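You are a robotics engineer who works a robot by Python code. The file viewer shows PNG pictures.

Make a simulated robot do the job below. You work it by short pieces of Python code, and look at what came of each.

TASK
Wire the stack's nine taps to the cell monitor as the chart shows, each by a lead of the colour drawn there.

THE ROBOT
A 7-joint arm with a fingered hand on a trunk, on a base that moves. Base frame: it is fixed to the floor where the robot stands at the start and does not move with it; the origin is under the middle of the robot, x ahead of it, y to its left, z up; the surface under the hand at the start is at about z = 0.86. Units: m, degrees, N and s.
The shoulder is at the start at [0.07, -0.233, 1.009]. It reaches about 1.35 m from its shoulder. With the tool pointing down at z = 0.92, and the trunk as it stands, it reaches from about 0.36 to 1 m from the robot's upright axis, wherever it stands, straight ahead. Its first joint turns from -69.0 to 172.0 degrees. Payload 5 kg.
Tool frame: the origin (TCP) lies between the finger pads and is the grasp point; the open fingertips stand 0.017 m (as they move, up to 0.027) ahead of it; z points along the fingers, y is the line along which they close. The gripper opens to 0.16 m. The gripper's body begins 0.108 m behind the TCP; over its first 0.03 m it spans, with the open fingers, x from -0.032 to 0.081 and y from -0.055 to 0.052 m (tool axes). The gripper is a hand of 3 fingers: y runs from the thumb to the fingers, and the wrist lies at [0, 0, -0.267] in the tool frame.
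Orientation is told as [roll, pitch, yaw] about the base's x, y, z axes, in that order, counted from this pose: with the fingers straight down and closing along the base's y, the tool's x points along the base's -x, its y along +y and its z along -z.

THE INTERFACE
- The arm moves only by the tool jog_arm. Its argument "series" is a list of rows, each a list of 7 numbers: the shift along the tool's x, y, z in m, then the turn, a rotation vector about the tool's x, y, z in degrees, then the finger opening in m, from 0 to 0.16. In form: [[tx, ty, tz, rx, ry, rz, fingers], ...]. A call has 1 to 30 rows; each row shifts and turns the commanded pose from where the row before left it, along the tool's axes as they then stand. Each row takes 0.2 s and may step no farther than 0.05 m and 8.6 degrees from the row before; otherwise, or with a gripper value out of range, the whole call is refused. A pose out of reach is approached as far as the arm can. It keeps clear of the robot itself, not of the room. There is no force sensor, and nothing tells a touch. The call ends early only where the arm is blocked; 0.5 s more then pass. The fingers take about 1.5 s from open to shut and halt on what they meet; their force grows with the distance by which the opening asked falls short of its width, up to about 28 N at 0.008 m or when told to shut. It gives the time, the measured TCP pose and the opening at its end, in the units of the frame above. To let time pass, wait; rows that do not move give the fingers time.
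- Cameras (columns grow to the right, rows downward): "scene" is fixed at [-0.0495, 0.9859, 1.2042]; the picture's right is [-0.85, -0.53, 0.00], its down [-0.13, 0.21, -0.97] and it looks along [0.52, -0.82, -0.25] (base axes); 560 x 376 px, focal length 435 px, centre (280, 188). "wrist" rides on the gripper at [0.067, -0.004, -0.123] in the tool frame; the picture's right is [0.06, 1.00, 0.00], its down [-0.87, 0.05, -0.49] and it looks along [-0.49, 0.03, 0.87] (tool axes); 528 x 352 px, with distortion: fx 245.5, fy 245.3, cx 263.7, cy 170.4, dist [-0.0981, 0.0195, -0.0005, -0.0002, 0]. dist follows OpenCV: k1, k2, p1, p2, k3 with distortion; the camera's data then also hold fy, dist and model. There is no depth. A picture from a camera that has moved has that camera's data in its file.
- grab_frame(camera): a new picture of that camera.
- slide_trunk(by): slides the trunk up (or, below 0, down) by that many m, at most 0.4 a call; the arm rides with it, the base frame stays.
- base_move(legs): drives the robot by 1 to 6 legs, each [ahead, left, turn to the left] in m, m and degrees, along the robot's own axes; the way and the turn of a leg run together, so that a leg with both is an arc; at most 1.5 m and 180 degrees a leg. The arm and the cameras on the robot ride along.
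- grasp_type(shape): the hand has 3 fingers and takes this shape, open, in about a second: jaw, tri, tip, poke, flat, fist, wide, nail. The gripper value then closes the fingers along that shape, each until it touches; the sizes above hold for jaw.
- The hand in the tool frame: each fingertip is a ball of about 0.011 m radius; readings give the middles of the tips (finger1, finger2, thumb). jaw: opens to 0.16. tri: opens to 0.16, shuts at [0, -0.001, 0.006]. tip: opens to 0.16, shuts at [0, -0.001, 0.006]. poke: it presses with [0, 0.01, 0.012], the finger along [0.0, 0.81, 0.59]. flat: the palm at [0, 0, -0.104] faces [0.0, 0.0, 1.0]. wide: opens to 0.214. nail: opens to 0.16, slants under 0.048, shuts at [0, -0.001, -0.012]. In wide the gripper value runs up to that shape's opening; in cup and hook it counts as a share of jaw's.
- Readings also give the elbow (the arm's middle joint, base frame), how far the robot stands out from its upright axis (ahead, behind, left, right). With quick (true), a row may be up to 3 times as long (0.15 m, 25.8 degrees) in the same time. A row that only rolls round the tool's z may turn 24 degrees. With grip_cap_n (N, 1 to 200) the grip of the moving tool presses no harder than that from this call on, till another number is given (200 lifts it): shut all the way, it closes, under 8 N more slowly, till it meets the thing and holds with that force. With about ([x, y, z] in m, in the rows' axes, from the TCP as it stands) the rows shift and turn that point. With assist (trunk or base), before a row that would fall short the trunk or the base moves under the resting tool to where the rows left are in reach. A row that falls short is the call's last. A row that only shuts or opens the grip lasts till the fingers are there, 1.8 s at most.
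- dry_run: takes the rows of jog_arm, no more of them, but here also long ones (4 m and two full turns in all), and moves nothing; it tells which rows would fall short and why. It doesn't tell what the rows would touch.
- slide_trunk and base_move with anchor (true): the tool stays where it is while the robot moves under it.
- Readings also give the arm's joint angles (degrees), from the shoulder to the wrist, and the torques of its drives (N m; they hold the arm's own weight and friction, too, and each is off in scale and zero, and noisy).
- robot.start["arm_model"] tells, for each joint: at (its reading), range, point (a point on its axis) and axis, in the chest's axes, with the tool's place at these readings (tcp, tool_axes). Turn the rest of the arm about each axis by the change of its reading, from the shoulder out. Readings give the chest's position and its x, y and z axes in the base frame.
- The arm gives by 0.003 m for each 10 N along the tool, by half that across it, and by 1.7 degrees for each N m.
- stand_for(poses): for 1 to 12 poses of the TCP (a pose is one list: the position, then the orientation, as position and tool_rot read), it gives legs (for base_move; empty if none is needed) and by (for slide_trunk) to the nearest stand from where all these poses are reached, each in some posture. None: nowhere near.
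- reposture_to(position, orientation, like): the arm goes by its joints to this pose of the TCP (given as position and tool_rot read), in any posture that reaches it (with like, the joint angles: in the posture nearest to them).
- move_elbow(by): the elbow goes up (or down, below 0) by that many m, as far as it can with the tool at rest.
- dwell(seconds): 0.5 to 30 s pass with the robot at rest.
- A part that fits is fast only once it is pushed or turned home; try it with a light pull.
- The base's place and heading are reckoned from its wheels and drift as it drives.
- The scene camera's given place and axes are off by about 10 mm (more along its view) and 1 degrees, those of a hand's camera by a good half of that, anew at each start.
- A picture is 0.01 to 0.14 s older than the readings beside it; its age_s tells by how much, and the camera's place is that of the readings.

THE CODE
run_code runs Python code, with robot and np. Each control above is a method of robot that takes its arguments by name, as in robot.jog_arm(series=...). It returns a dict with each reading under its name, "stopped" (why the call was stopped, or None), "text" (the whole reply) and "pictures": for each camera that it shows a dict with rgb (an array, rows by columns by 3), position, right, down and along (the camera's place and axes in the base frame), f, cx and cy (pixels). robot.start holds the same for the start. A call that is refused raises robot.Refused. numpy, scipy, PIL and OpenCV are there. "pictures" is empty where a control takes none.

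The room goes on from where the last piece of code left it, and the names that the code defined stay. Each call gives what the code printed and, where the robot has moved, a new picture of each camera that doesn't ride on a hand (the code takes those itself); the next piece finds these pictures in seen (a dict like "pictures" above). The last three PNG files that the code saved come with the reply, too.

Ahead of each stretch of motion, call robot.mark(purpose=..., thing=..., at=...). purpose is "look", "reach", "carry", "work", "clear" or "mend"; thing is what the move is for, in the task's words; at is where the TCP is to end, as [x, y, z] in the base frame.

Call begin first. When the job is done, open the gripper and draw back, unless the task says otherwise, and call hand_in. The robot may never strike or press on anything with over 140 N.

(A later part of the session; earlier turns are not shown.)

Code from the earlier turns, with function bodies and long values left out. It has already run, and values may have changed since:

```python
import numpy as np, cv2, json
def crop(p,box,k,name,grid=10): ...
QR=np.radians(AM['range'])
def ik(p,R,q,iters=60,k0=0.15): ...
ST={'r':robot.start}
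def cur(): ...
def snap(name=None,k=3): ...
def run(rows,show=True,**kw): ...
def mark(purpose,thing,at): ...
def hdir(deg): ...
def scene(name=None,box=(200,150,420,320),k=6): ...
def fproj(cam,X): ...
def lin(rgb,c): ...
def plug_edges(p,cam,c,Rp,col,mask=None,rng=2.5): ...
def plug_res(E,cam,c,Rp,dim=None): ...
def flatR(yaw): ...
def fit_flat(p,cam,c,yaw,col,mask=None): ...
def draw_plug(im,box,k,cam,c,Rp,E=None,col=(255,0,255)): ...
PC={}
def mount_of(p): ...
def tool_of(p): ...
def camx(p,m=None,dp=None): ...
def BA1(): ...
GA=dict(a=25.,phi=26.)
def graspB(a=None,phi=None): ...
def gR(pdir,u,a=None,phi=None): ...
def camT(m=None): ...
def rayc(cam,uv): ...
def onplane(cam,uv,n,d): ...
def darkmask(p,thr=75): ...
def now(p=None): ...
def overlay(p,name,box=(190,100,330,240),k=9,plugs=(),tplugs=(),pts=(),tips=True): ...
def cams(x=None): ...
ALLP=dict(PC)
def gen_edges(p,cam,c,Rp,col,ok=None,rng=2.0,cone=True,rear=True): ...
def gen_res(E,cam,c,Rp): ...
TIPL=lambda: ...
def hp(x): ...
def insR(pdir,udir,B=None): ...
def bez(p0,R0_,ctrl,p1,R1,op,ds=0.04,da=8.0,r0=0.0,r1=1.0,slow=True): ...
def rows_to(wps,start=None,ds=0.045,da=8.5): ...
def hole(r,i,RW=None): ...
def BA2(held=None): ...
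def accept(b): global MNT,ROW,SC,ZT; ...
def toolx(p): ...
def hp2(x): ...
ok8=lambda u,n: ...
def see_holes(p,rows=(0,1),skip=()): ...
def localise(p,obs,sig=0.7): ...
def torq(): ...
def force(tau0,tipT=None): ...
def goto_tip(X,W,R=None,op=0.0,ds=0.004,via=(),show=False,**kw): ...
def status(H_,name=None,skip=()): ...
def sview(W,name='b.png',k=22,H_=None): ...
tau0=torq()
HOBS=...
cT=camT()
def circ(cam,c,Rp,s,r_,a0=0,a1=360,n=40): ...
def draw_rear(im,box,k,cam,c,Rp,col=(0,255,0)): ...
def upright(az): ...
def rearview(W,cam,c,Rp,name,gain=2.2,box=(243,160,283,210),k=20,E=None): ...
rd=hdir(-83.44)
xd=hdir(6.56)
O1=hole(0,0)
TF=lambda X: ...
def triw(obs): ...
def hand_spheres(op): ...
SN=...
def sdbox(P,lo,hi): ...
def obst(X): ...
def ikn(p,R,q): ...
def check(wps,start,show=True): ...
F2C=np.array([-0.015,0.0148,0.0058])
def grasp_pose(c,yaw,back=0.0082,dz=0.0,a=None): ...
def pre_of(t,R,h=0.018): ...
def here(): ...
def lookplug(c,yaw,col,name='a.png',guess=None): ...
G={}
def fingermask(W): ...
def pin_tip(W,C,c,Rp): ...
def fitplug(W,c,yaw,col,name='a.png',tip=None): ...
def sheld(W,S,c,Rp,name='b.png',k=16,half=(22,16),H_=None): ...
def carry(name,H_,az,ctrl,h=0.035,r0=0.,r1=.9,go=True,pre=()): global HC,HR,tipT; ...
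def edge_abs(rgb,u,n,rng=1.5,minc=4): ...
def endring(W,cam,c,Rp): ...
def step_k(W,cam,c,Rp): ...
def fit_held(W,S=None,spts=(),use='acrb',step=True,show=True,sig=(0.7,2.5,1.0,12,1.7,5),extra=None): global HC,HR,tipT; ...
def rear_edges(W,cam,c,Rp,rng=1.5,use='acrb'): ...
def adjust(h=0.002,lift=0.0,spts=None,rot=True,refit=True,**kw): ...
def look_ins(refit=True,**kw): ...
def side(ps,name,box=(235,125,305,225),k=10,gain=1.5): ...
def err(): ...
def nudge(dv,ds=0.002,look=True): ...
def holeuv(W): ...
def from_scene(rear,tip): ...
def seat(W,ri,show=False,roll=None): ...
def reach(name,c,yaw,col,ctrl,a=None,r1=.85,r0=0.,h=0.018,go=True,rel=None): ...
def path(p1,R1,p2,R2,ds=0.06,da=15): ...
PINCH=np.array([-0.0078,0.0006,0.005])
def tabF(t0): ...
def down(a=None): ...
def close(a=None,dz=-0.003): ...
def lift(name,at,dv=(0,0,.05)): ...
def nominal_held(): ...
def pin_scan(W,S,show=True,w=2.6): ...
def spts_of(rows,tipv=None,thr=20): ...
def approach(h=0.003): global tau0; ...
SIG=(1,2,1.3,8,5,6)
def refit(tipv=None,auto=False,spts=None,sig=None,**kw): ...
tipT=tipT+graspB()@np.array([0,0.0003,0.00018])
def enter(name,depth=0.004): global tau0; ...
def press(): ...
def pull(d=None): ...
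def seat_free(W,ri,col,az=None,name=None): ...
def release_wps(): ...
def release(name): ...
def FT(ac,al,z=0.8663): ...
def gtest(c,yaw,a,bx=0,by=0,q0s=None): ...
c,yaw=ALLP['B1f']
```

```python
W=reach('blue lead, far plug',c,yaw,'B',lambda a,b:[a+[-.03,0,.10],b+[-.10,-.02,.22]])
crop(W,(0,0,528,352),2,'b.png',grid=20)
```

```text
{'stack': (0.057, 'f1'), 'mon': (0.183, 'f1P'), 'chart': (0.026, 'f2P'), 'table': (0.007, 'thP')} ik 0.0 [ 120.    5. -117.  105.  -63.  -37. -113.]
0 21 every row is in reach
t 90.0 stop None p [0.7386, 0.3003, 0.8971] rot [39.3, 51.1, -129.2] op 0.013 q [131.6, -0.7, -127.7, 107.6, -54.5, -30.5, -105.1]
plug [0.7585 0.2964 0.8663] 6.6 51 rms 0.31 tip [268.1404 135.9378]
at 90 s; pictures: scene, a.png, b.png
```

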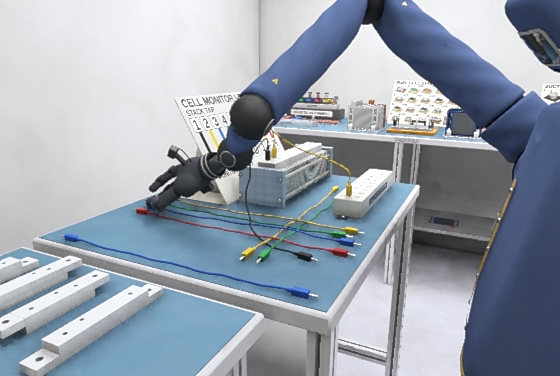

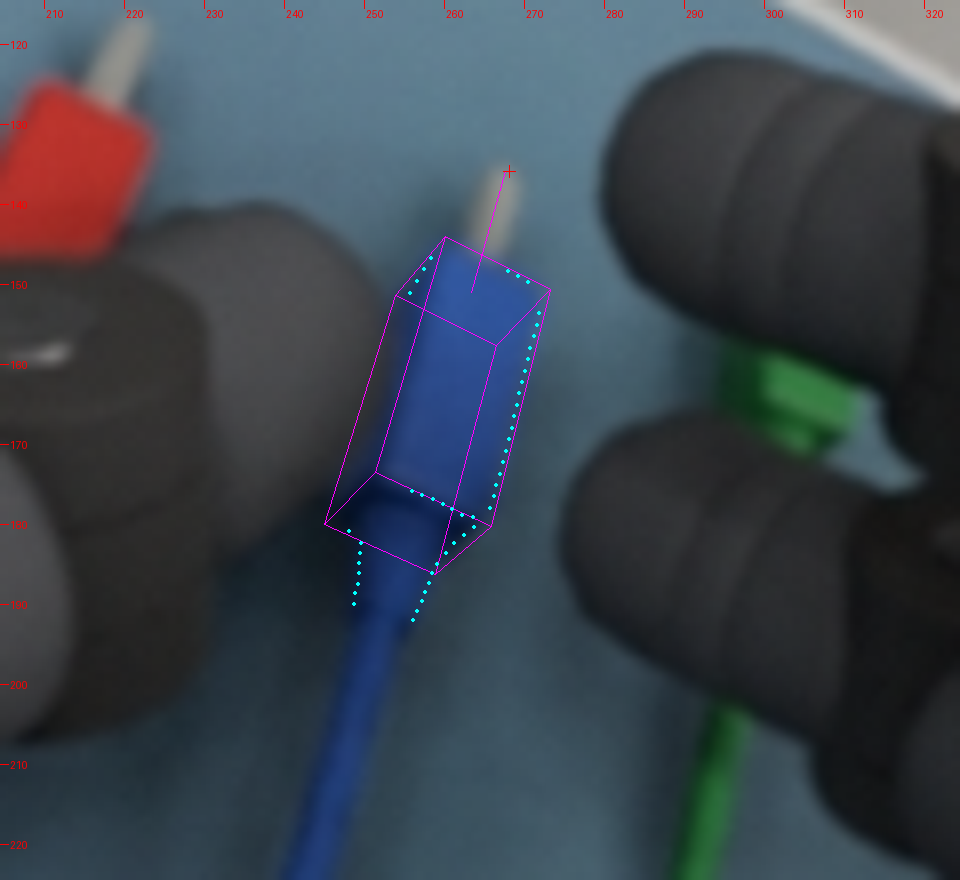

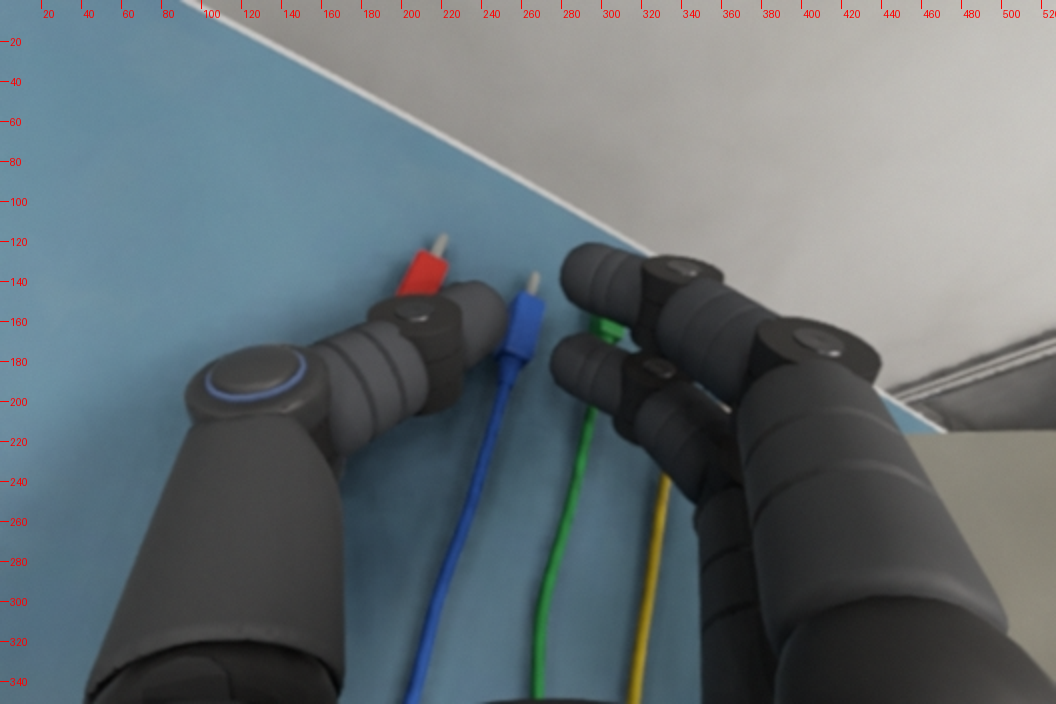

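```python
down()
```

```text
plug [0.7599 0.2959 0.8663] 6.5 52 rms 0.52 tip [273.2189 134.3373]
err (p,s,u) [-1.4  0.6 -0.3] F 3.3
at 91 s; pictures: scene, a.png
```

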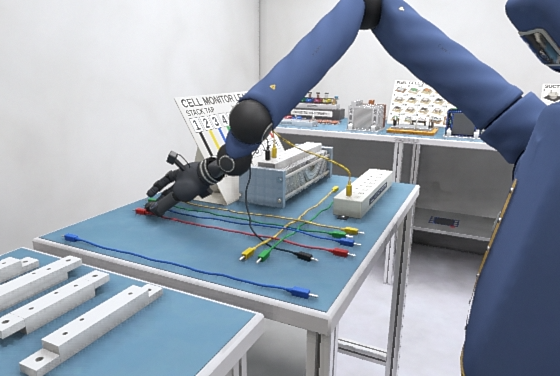

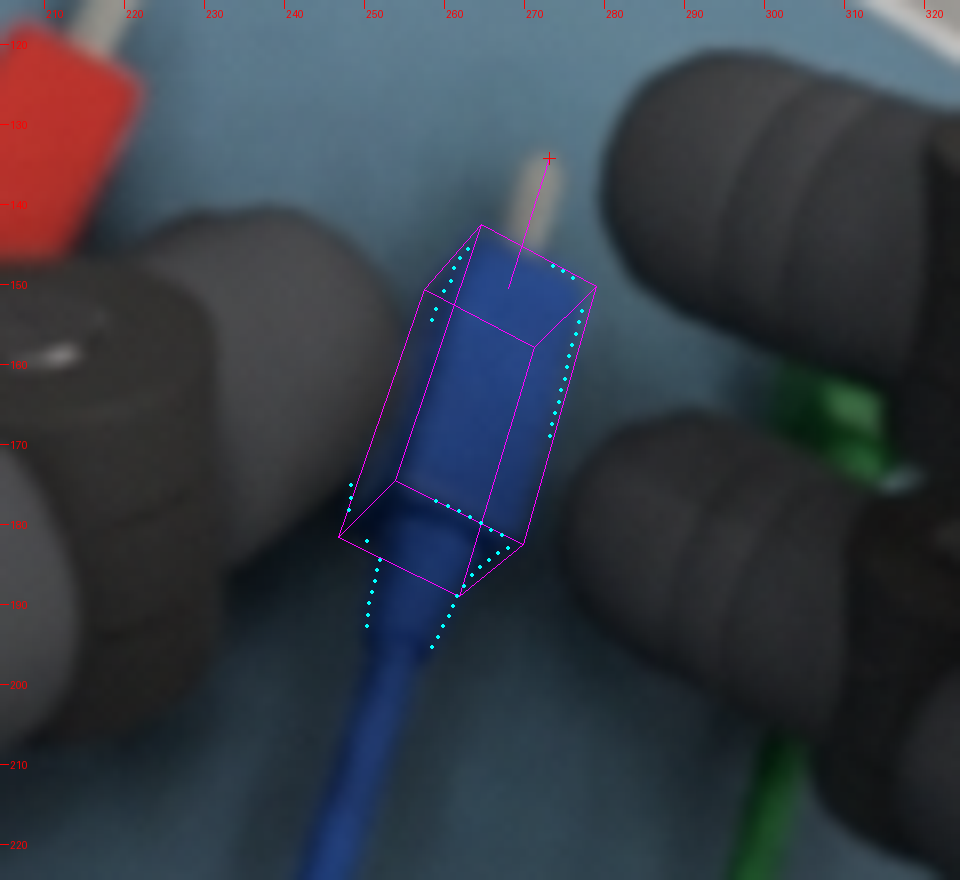

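```python
close(); G['ri']=(0,2)
lift('blue lead, far plug',hole(0,2)+[0,0,.03],dv=(-.01,0,.05))
side([G['W'],G['Wc'],G['Wl']],'a.png',box=(235,125,305,215),k=7,gain=1.5)
```

```text
closed 0.0025 [ 0.0152  0.0053  0.0074 -0.0152  0.0155  0.0072 -0.0001 -0.0141  0.0035] F 20.3 f2 h 0.0102 unmoved plug (p,s,u) [  9.1  -6.3 -13.3]
lifted 0.0009 [ 0.0145  0.0011  0.0042 -0.0152  0.0155  0.0072  0.0002 -0.0101  0.0024]
scene tip [143.04 185.69] root [148.03 186.65]
at 94 s; pictures: scene, b.png, c.png, a.png
```

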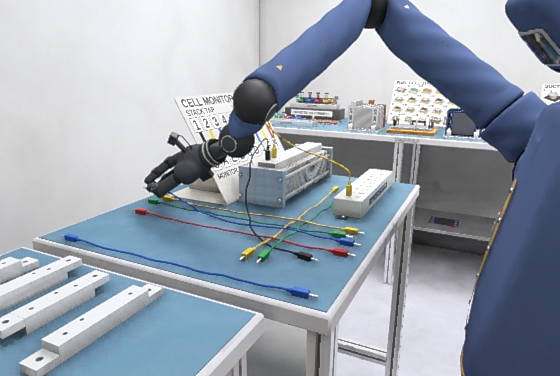

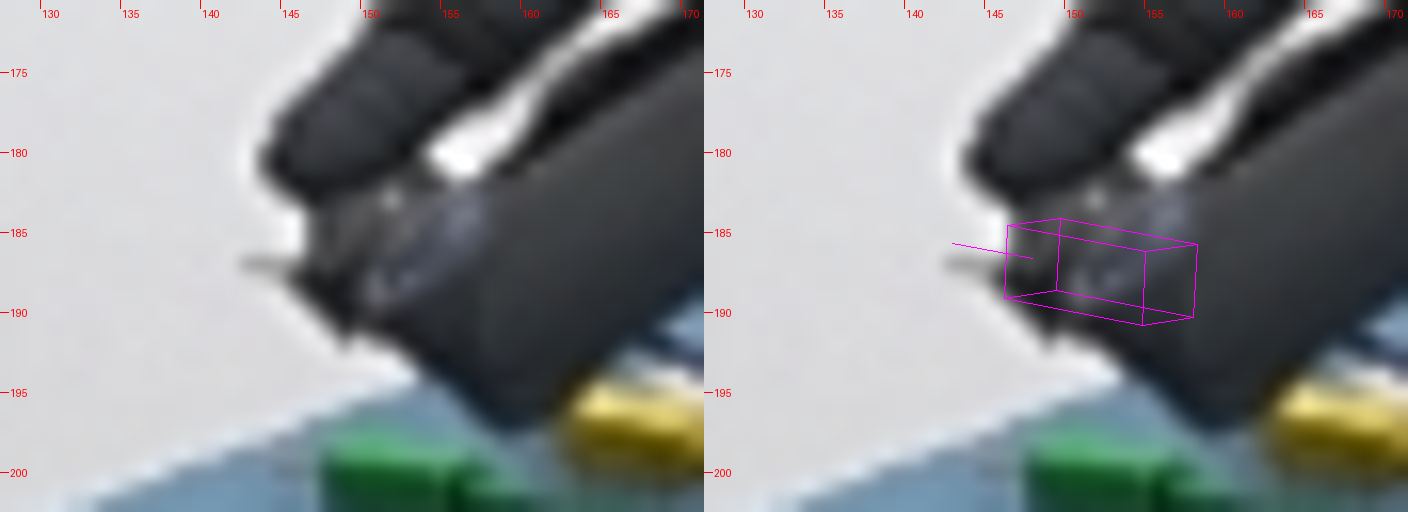

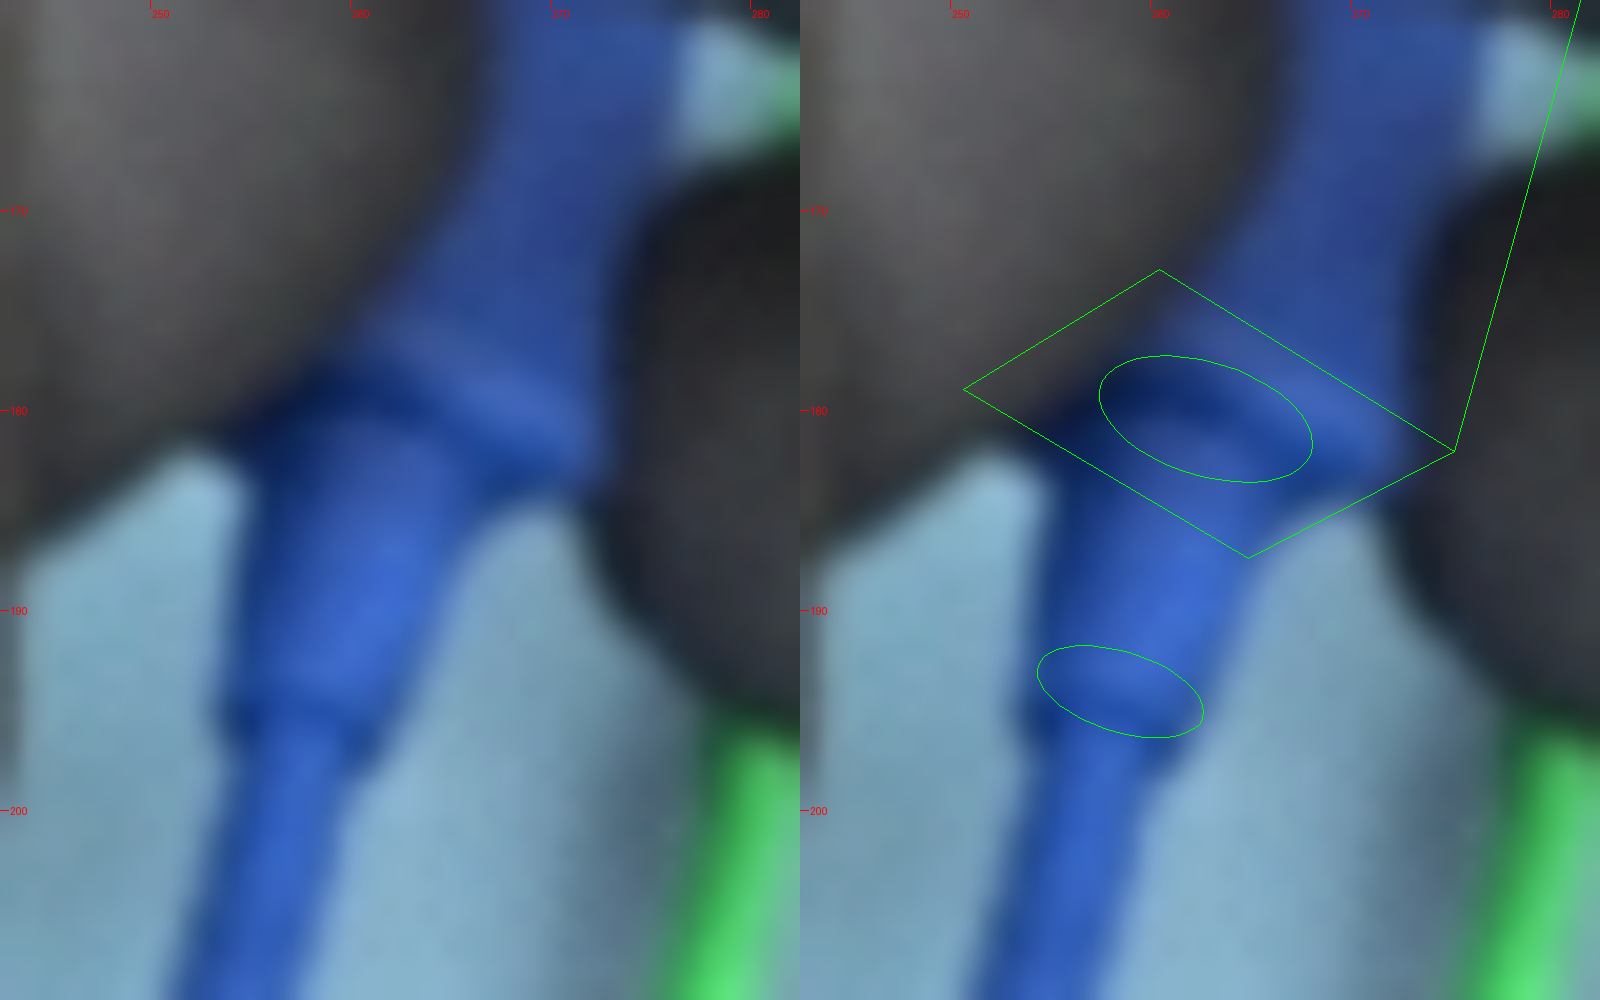

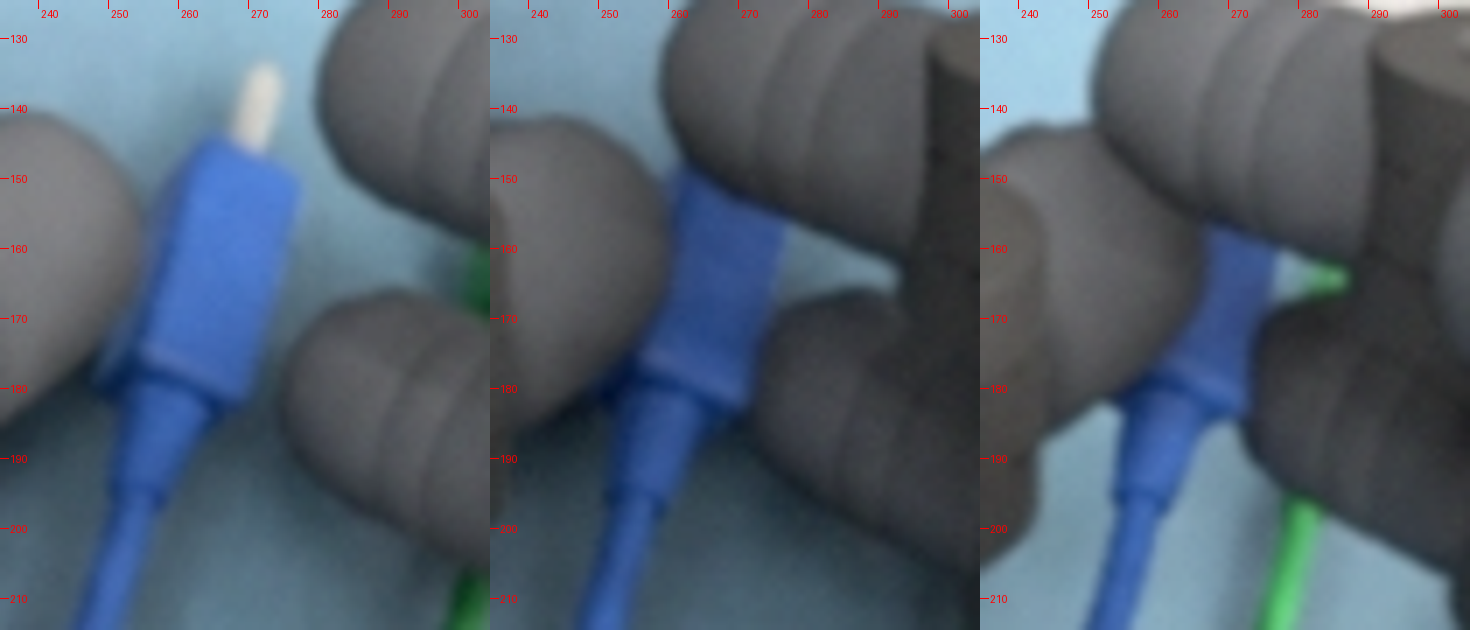

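```python
fit_held(G['Wl'],spts=[(.0295,(142.7,187.0),np.array([.7,.6]))],sig=SIG,step=False,show=False)
W=carry('blue lead, far plug',hole(0,2),-118,lambda a,b:[a+[-.09,-.02,.17],b+[-.03,.05,.12]],h=.03)
```

```text
x [-0.8  0.9 -0.2 -1.3  3.1  1.8] n [11 14  3  7] k None rms 0.6 tip psu [ 39.1  -4.1 -13. ] +- [0.8 1.1 1.5]
{'stack': (0.045, 'f1'), 'mon': (0.186, 'f1P'), 'chart': (0.035, 'f1P'), 'table': (0.067, 'f2D')} ik 0.0 [ 132.   49. -104.  111.  -68.   32.  -16.]
20 every row is in reach
t 98.4 stop None p [0.5653, -0.0028, 1.0395] rot [-11.4, -24.6, 91.0] op 0.0001 q [135.5, 48.5, -107.9, 111.4, -64.7, 33.0, -14.8]
[ 0.0148 -0.0001  0.0046 -0.0149  0.015   0.0084  0.0002 -0.0101  0.0024]
holes [(0, 2), (0, 3), (1, 1)] dp [-0.42 -0.04 -0.18 -0.01 -0.01  0.01] res 0.2
scene tip [279.61 144.3 ] root [279.65 138.42]
at 99 s; pictures: scene, a.png, b.png, c.png
```

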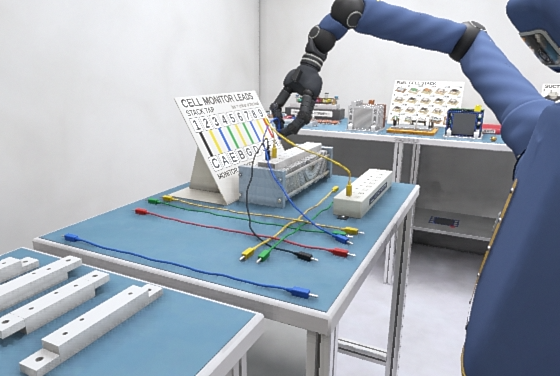

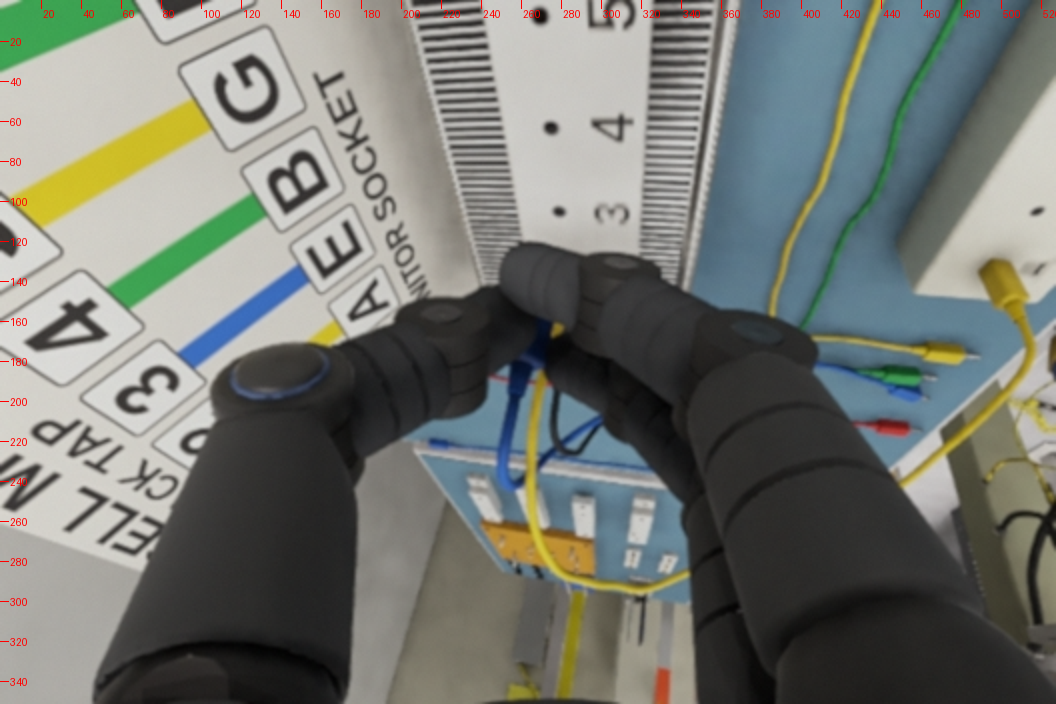

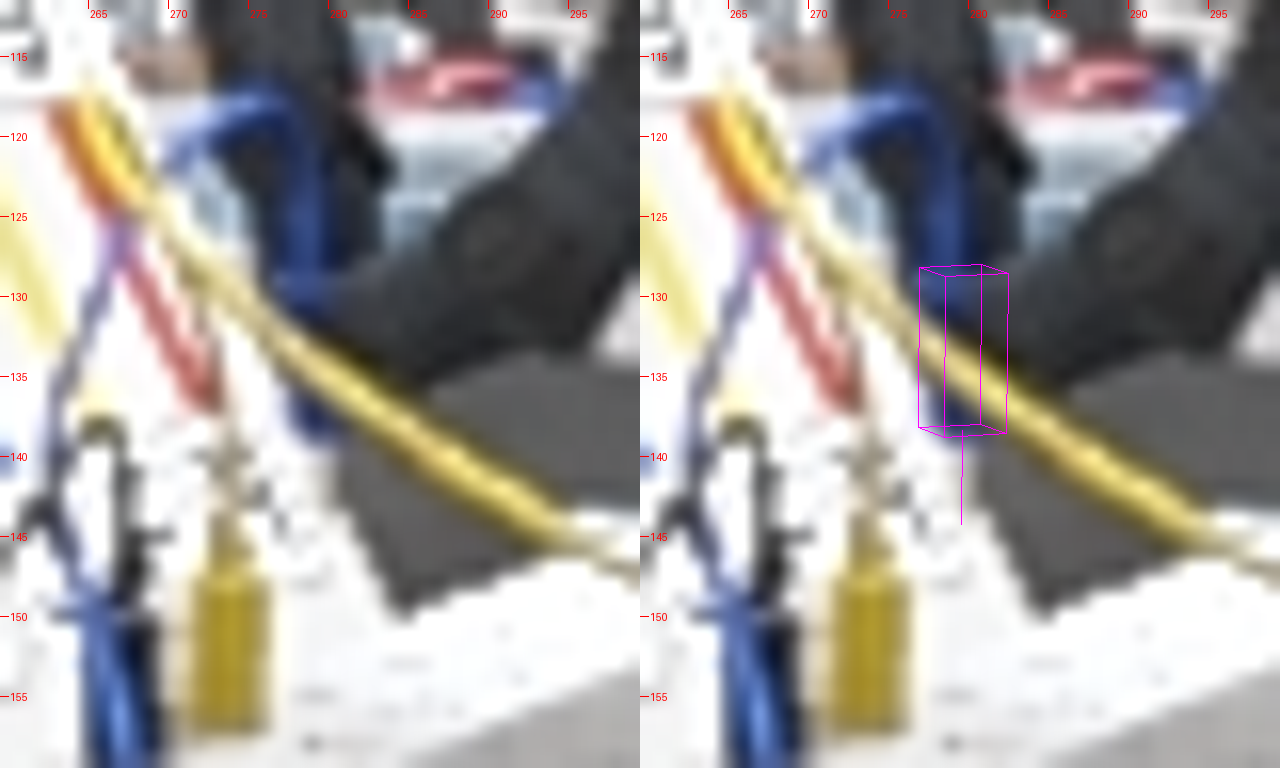

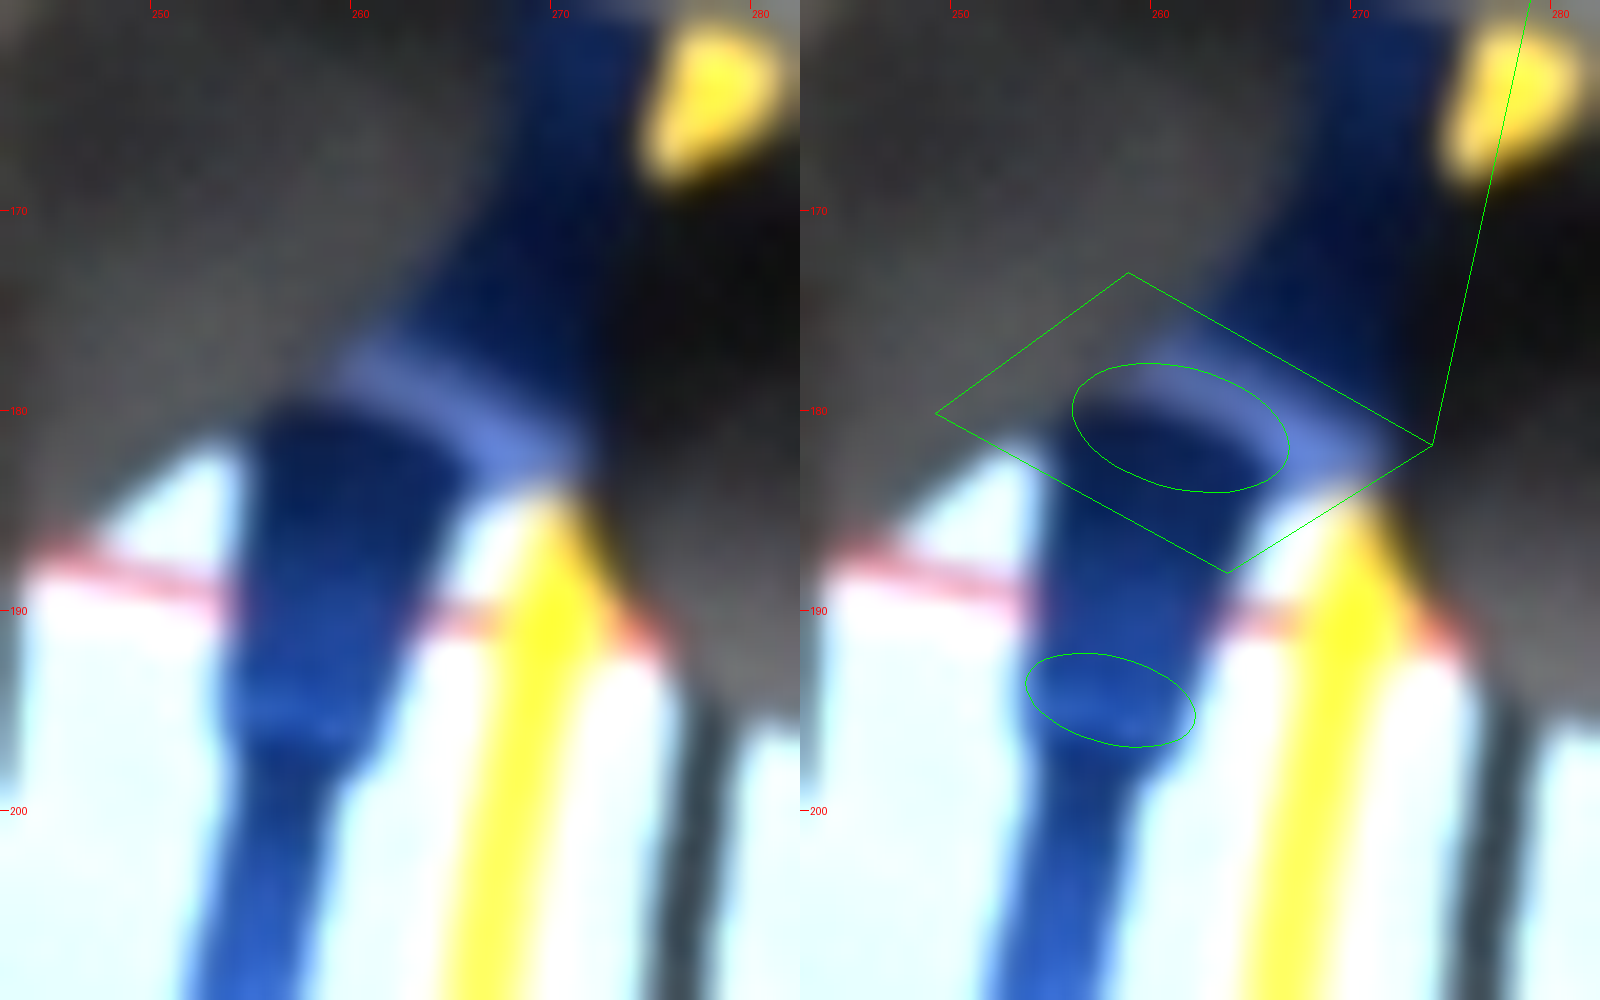

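```python
fit_held(G['Ws'],spts=[(.018,(280.1,140.0),np.array([.6,99]))],sig=SIG,step=False,show=False)
approach()
```

```text
x [-1.6  1.2 -0.7 -0.1 -0.7  4.3] n [11 14  5  7] k None rms 0.4 tip psu [ 38.3  -2.2 -11. ] +- [0.9 1.4 2.5]
holes [(0, 3), (0, 4)] dp [-0.72  0.42  0.41  0.01  0.01 -0.02] res 0.5
pin rows v,u,dark,model: [(150, 279.33, 166, 279.83), (151, 279.46, 138, 279.82), (152, 279.44, 98, 279.81), (153, 279.46, 97, 279.8), (154, 279.41, 116, 279.79), (155, 279.1, 79, 279.78)]
x [-1.3  1.2 -1.2  0.3  1.2  3.5] n [11 14  4  7] k None rms 0.35 tip psu [ 38.6  -2.7 -12.7] +- [1.  1.1 1.1]
tip-hole [-0.68  1.    2.16] dir [ 0.002  0.036 -0.999]
scene tip [279.35 154.44] root [279.52 148.61]
scene hole [279.33 155.13]
at 100 s; pictures: scene, c.png, b.png
```

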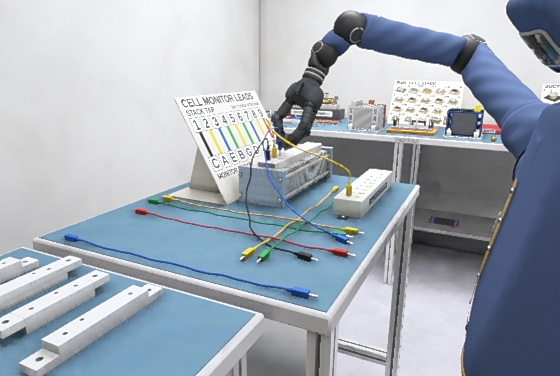

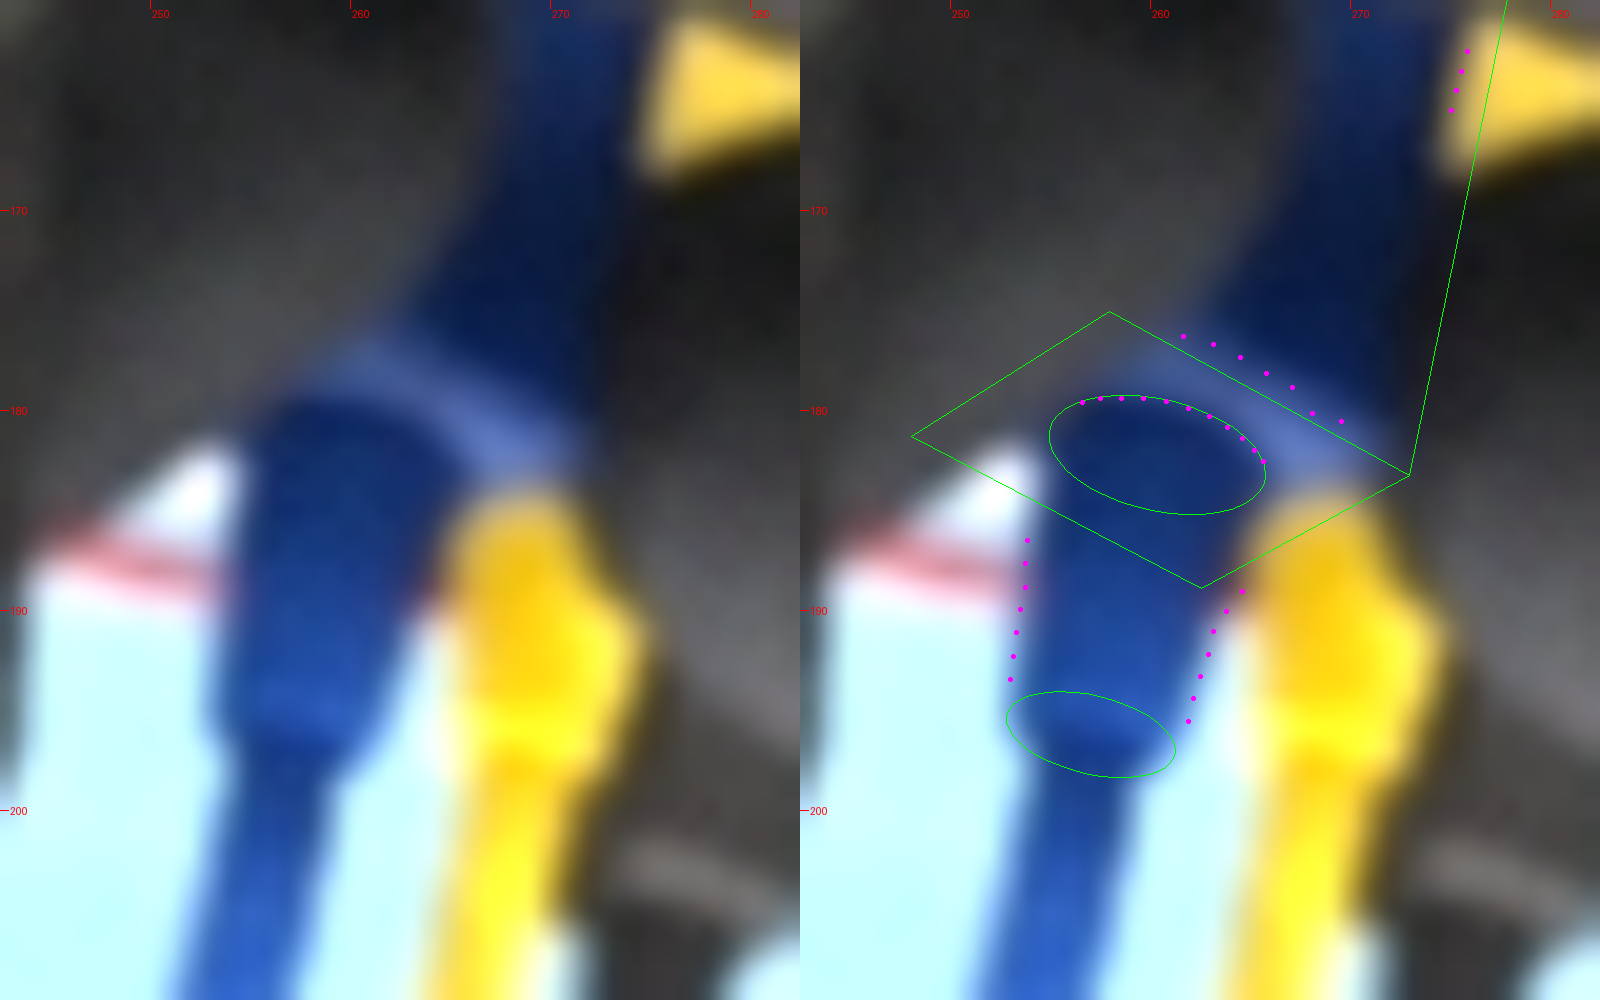

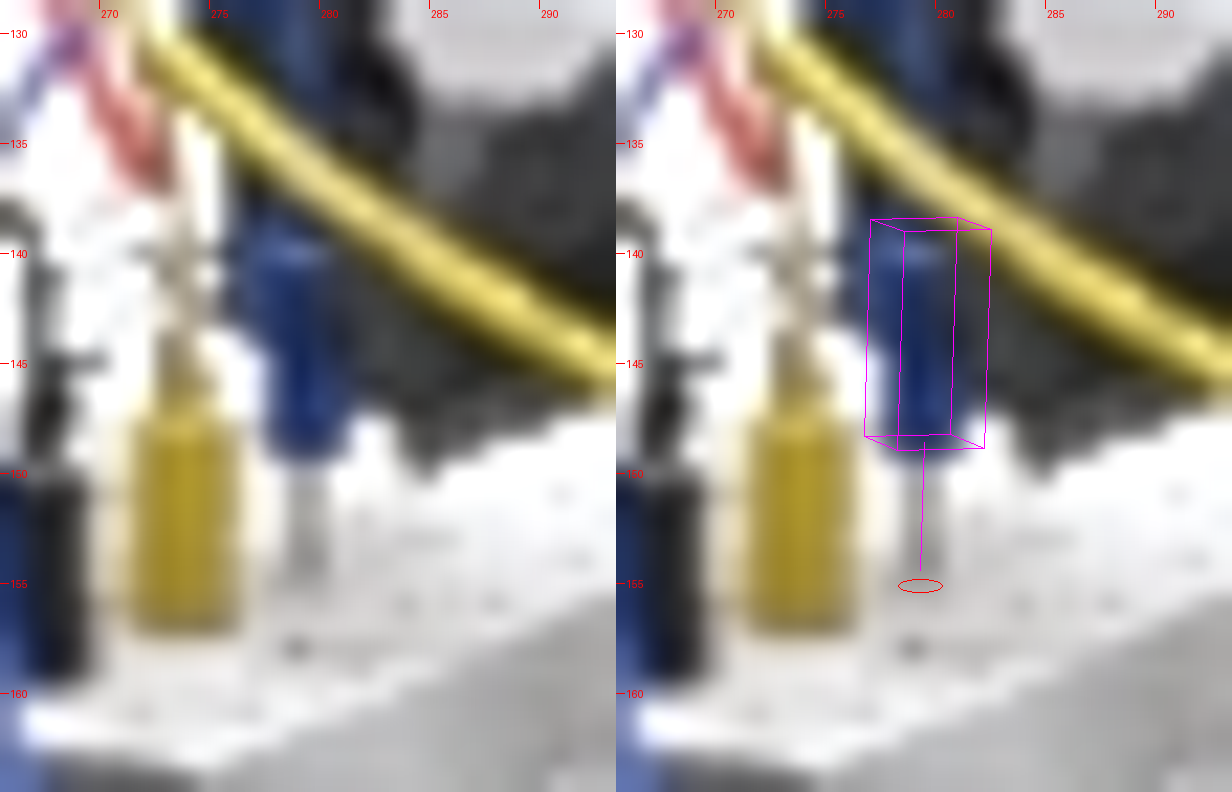

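```python
W=enter('blue lead, plug into tap 3')
```

```text
holes [(0, 3), (0, 4)] dp [-0.35 -0.   -0.23 -0.    0.    0.01] res 0.3
tip-hole [ 1.09 -0.43 -3.07] F [-0.6  0.5  1.8] tips y [-0.0001  0.0139 -0.01  ]
scene tip [279.07 156.16] root [279.24 150.36]
scene hole [279.33 155.13]
at 101 s; pictures: scene, b.png, c.png
```

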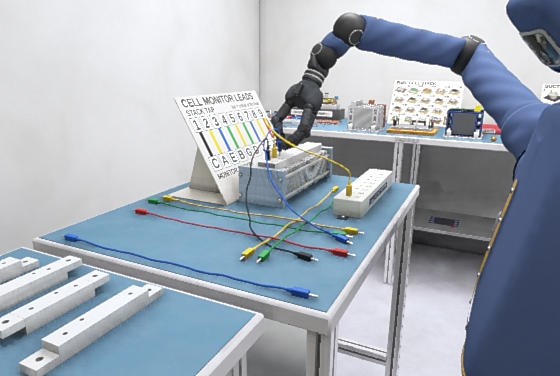

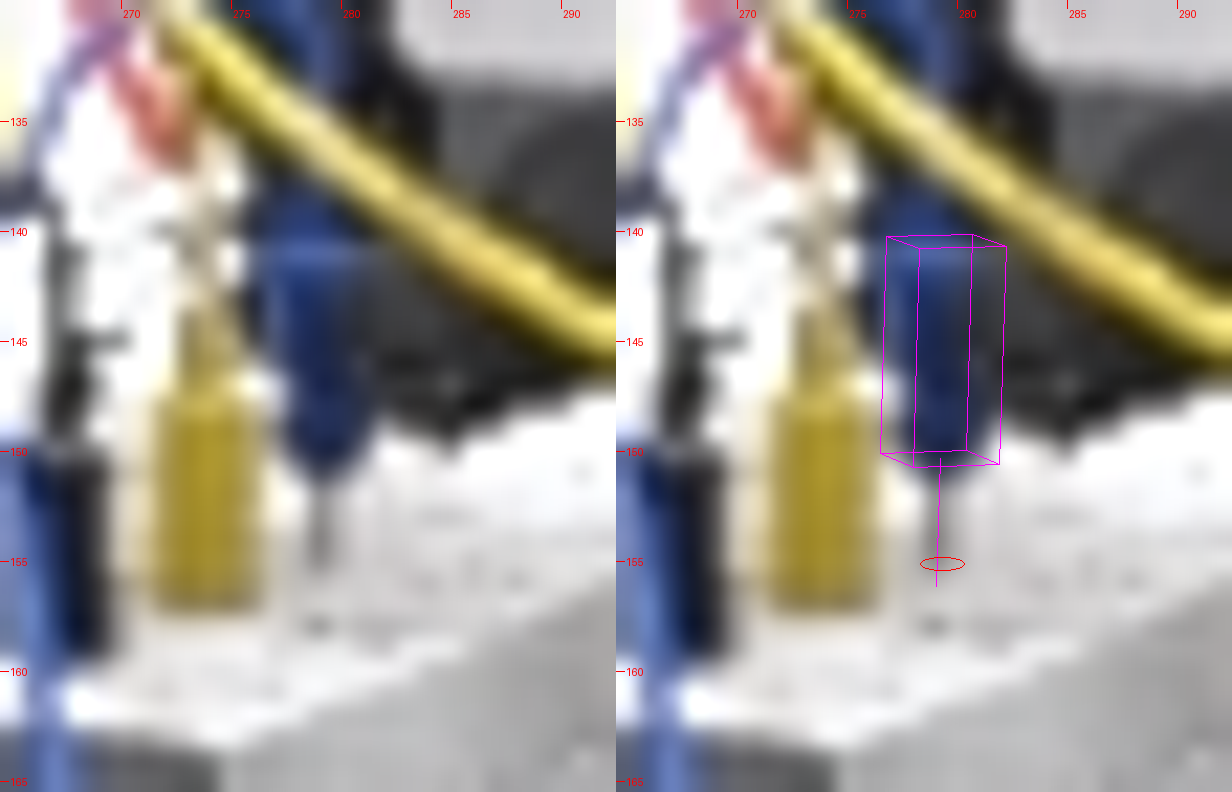

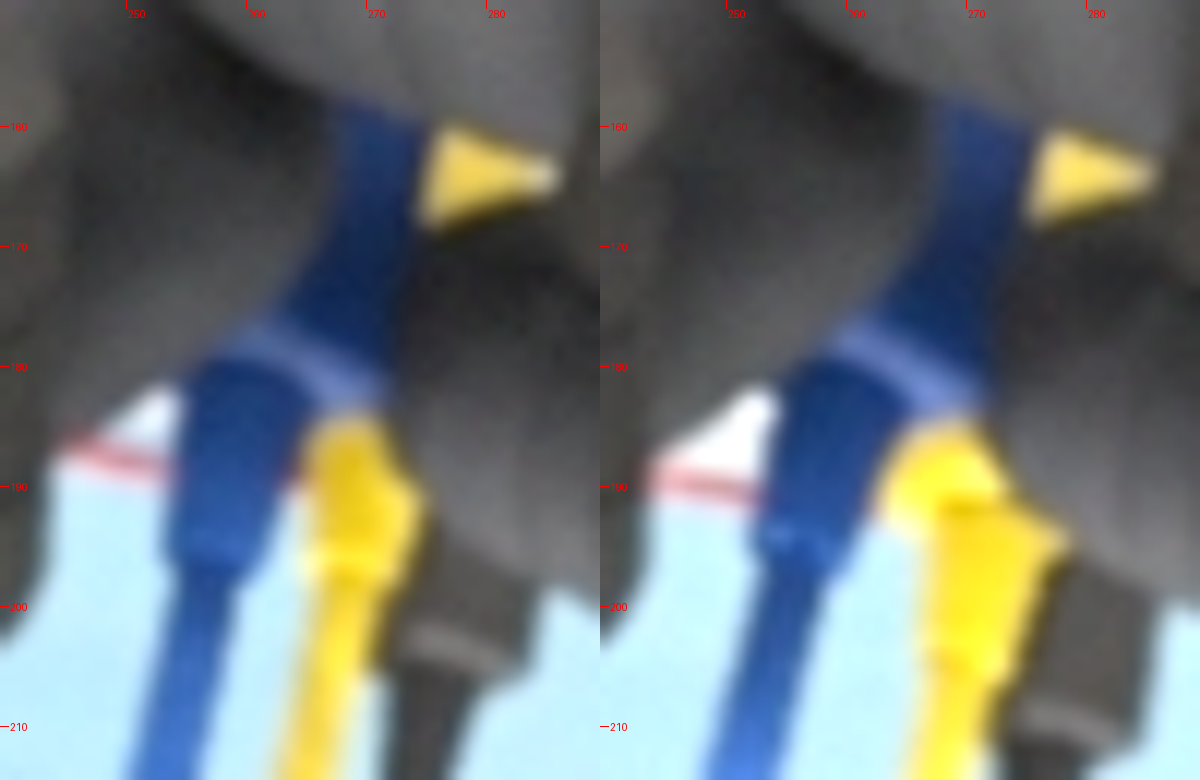

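```python
press()
```

```text
holes [(0, 4)] dp [ 0.06  0.76  0.51 -0.   -0.    0.  ] res 0.1
tip-hole [ -0.06   0.66 -16.31] F [-0.2  3.5 26.8] tips y [-0.0027  0.0143 -0.009 ]
scene tip [279.17 161.03] root [279.39 155.25]
scene hole [279.33 155.13]
cmd 20.1 seat [ 0.79 -0.09]
at 103 s; pictures: scene, b.png, c.png
```

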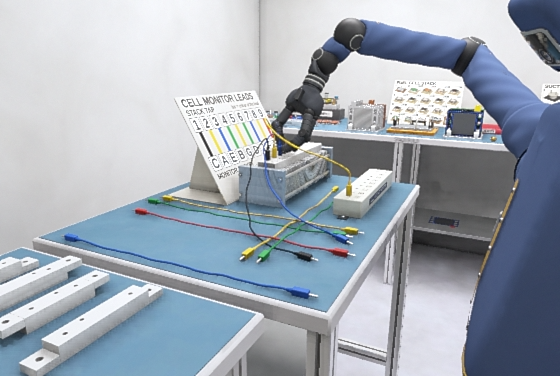

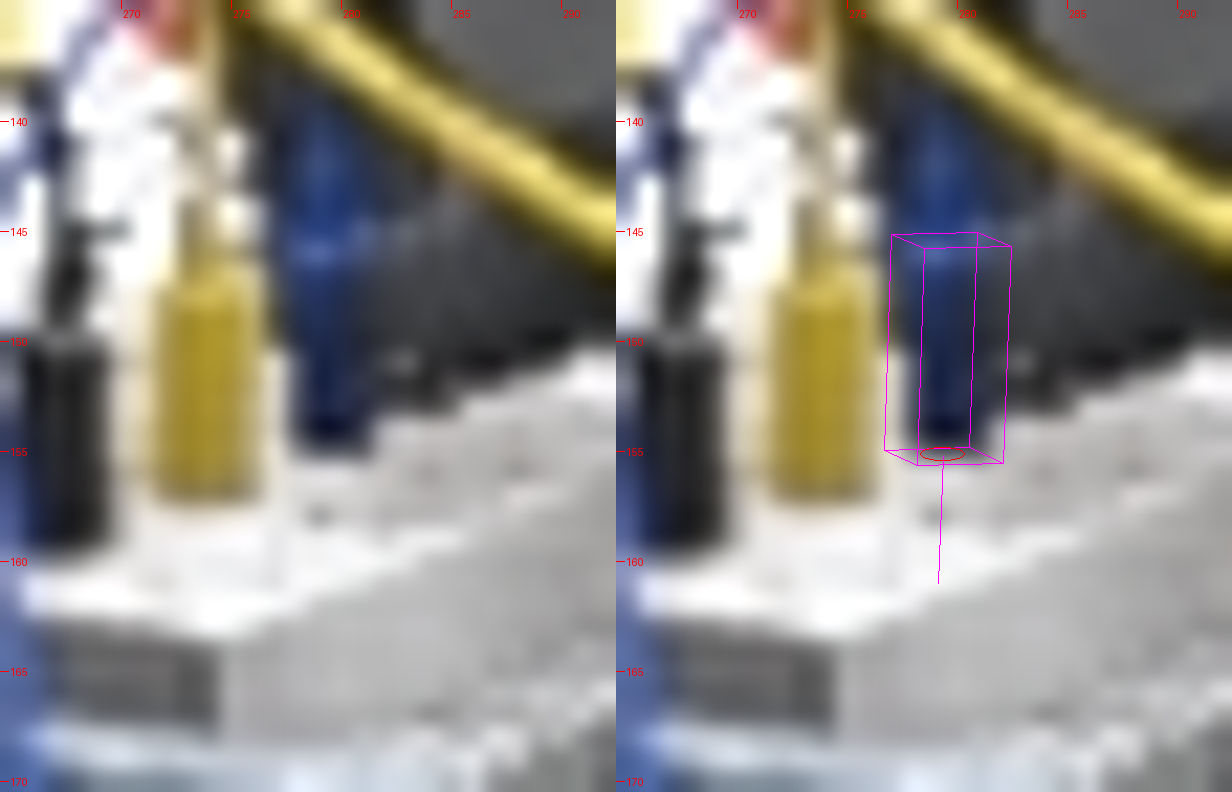

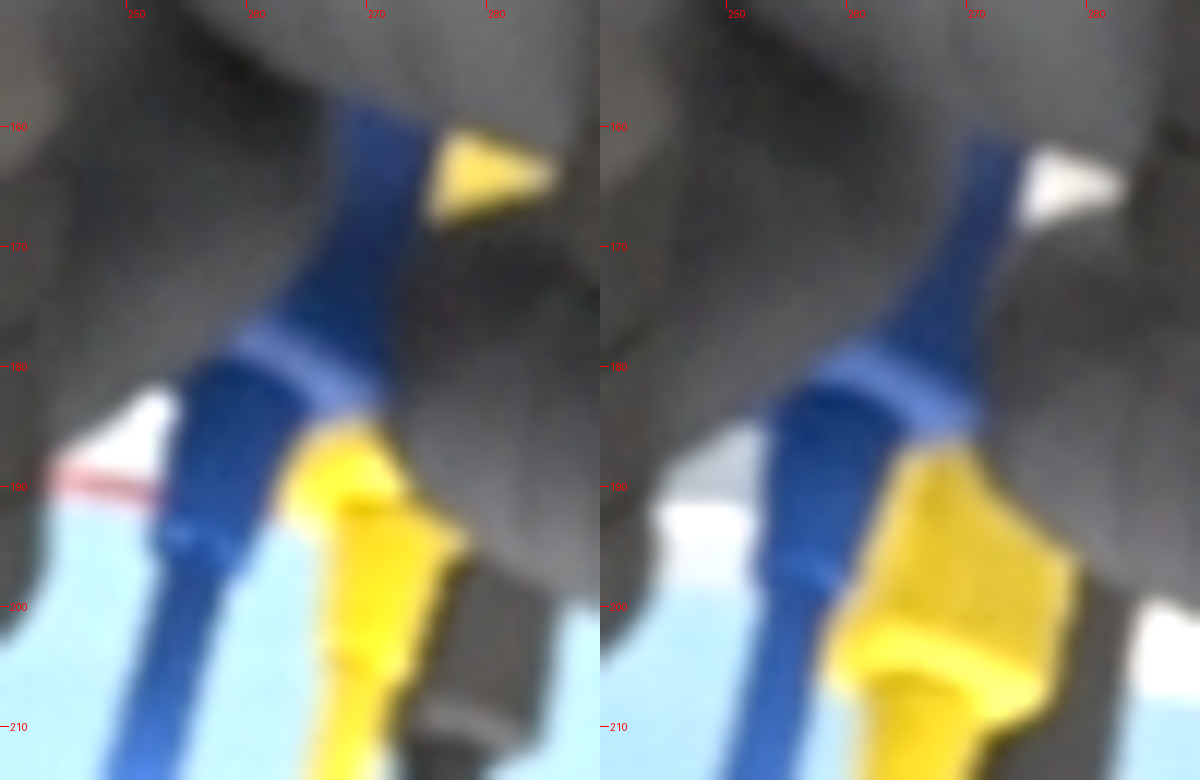

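```python
pull(9.0)
```

```text
holes [(0, 4)] dp [-0.   0.3  0.2 -0.  -0.   0. ] res 0.0
tip-hole [ -0.13  -0.61 -14.77] F [-2.   0.1  2.5] tips y [-0.0009  0.0143 -0.009 ]
scene tip [279.45 160.4 ] root [279.61 154.62]
scene hole [279.33 155.13]
seat after pull [0.67 0.45]
at 104 s; pictures: scene, b.png, c.png
```

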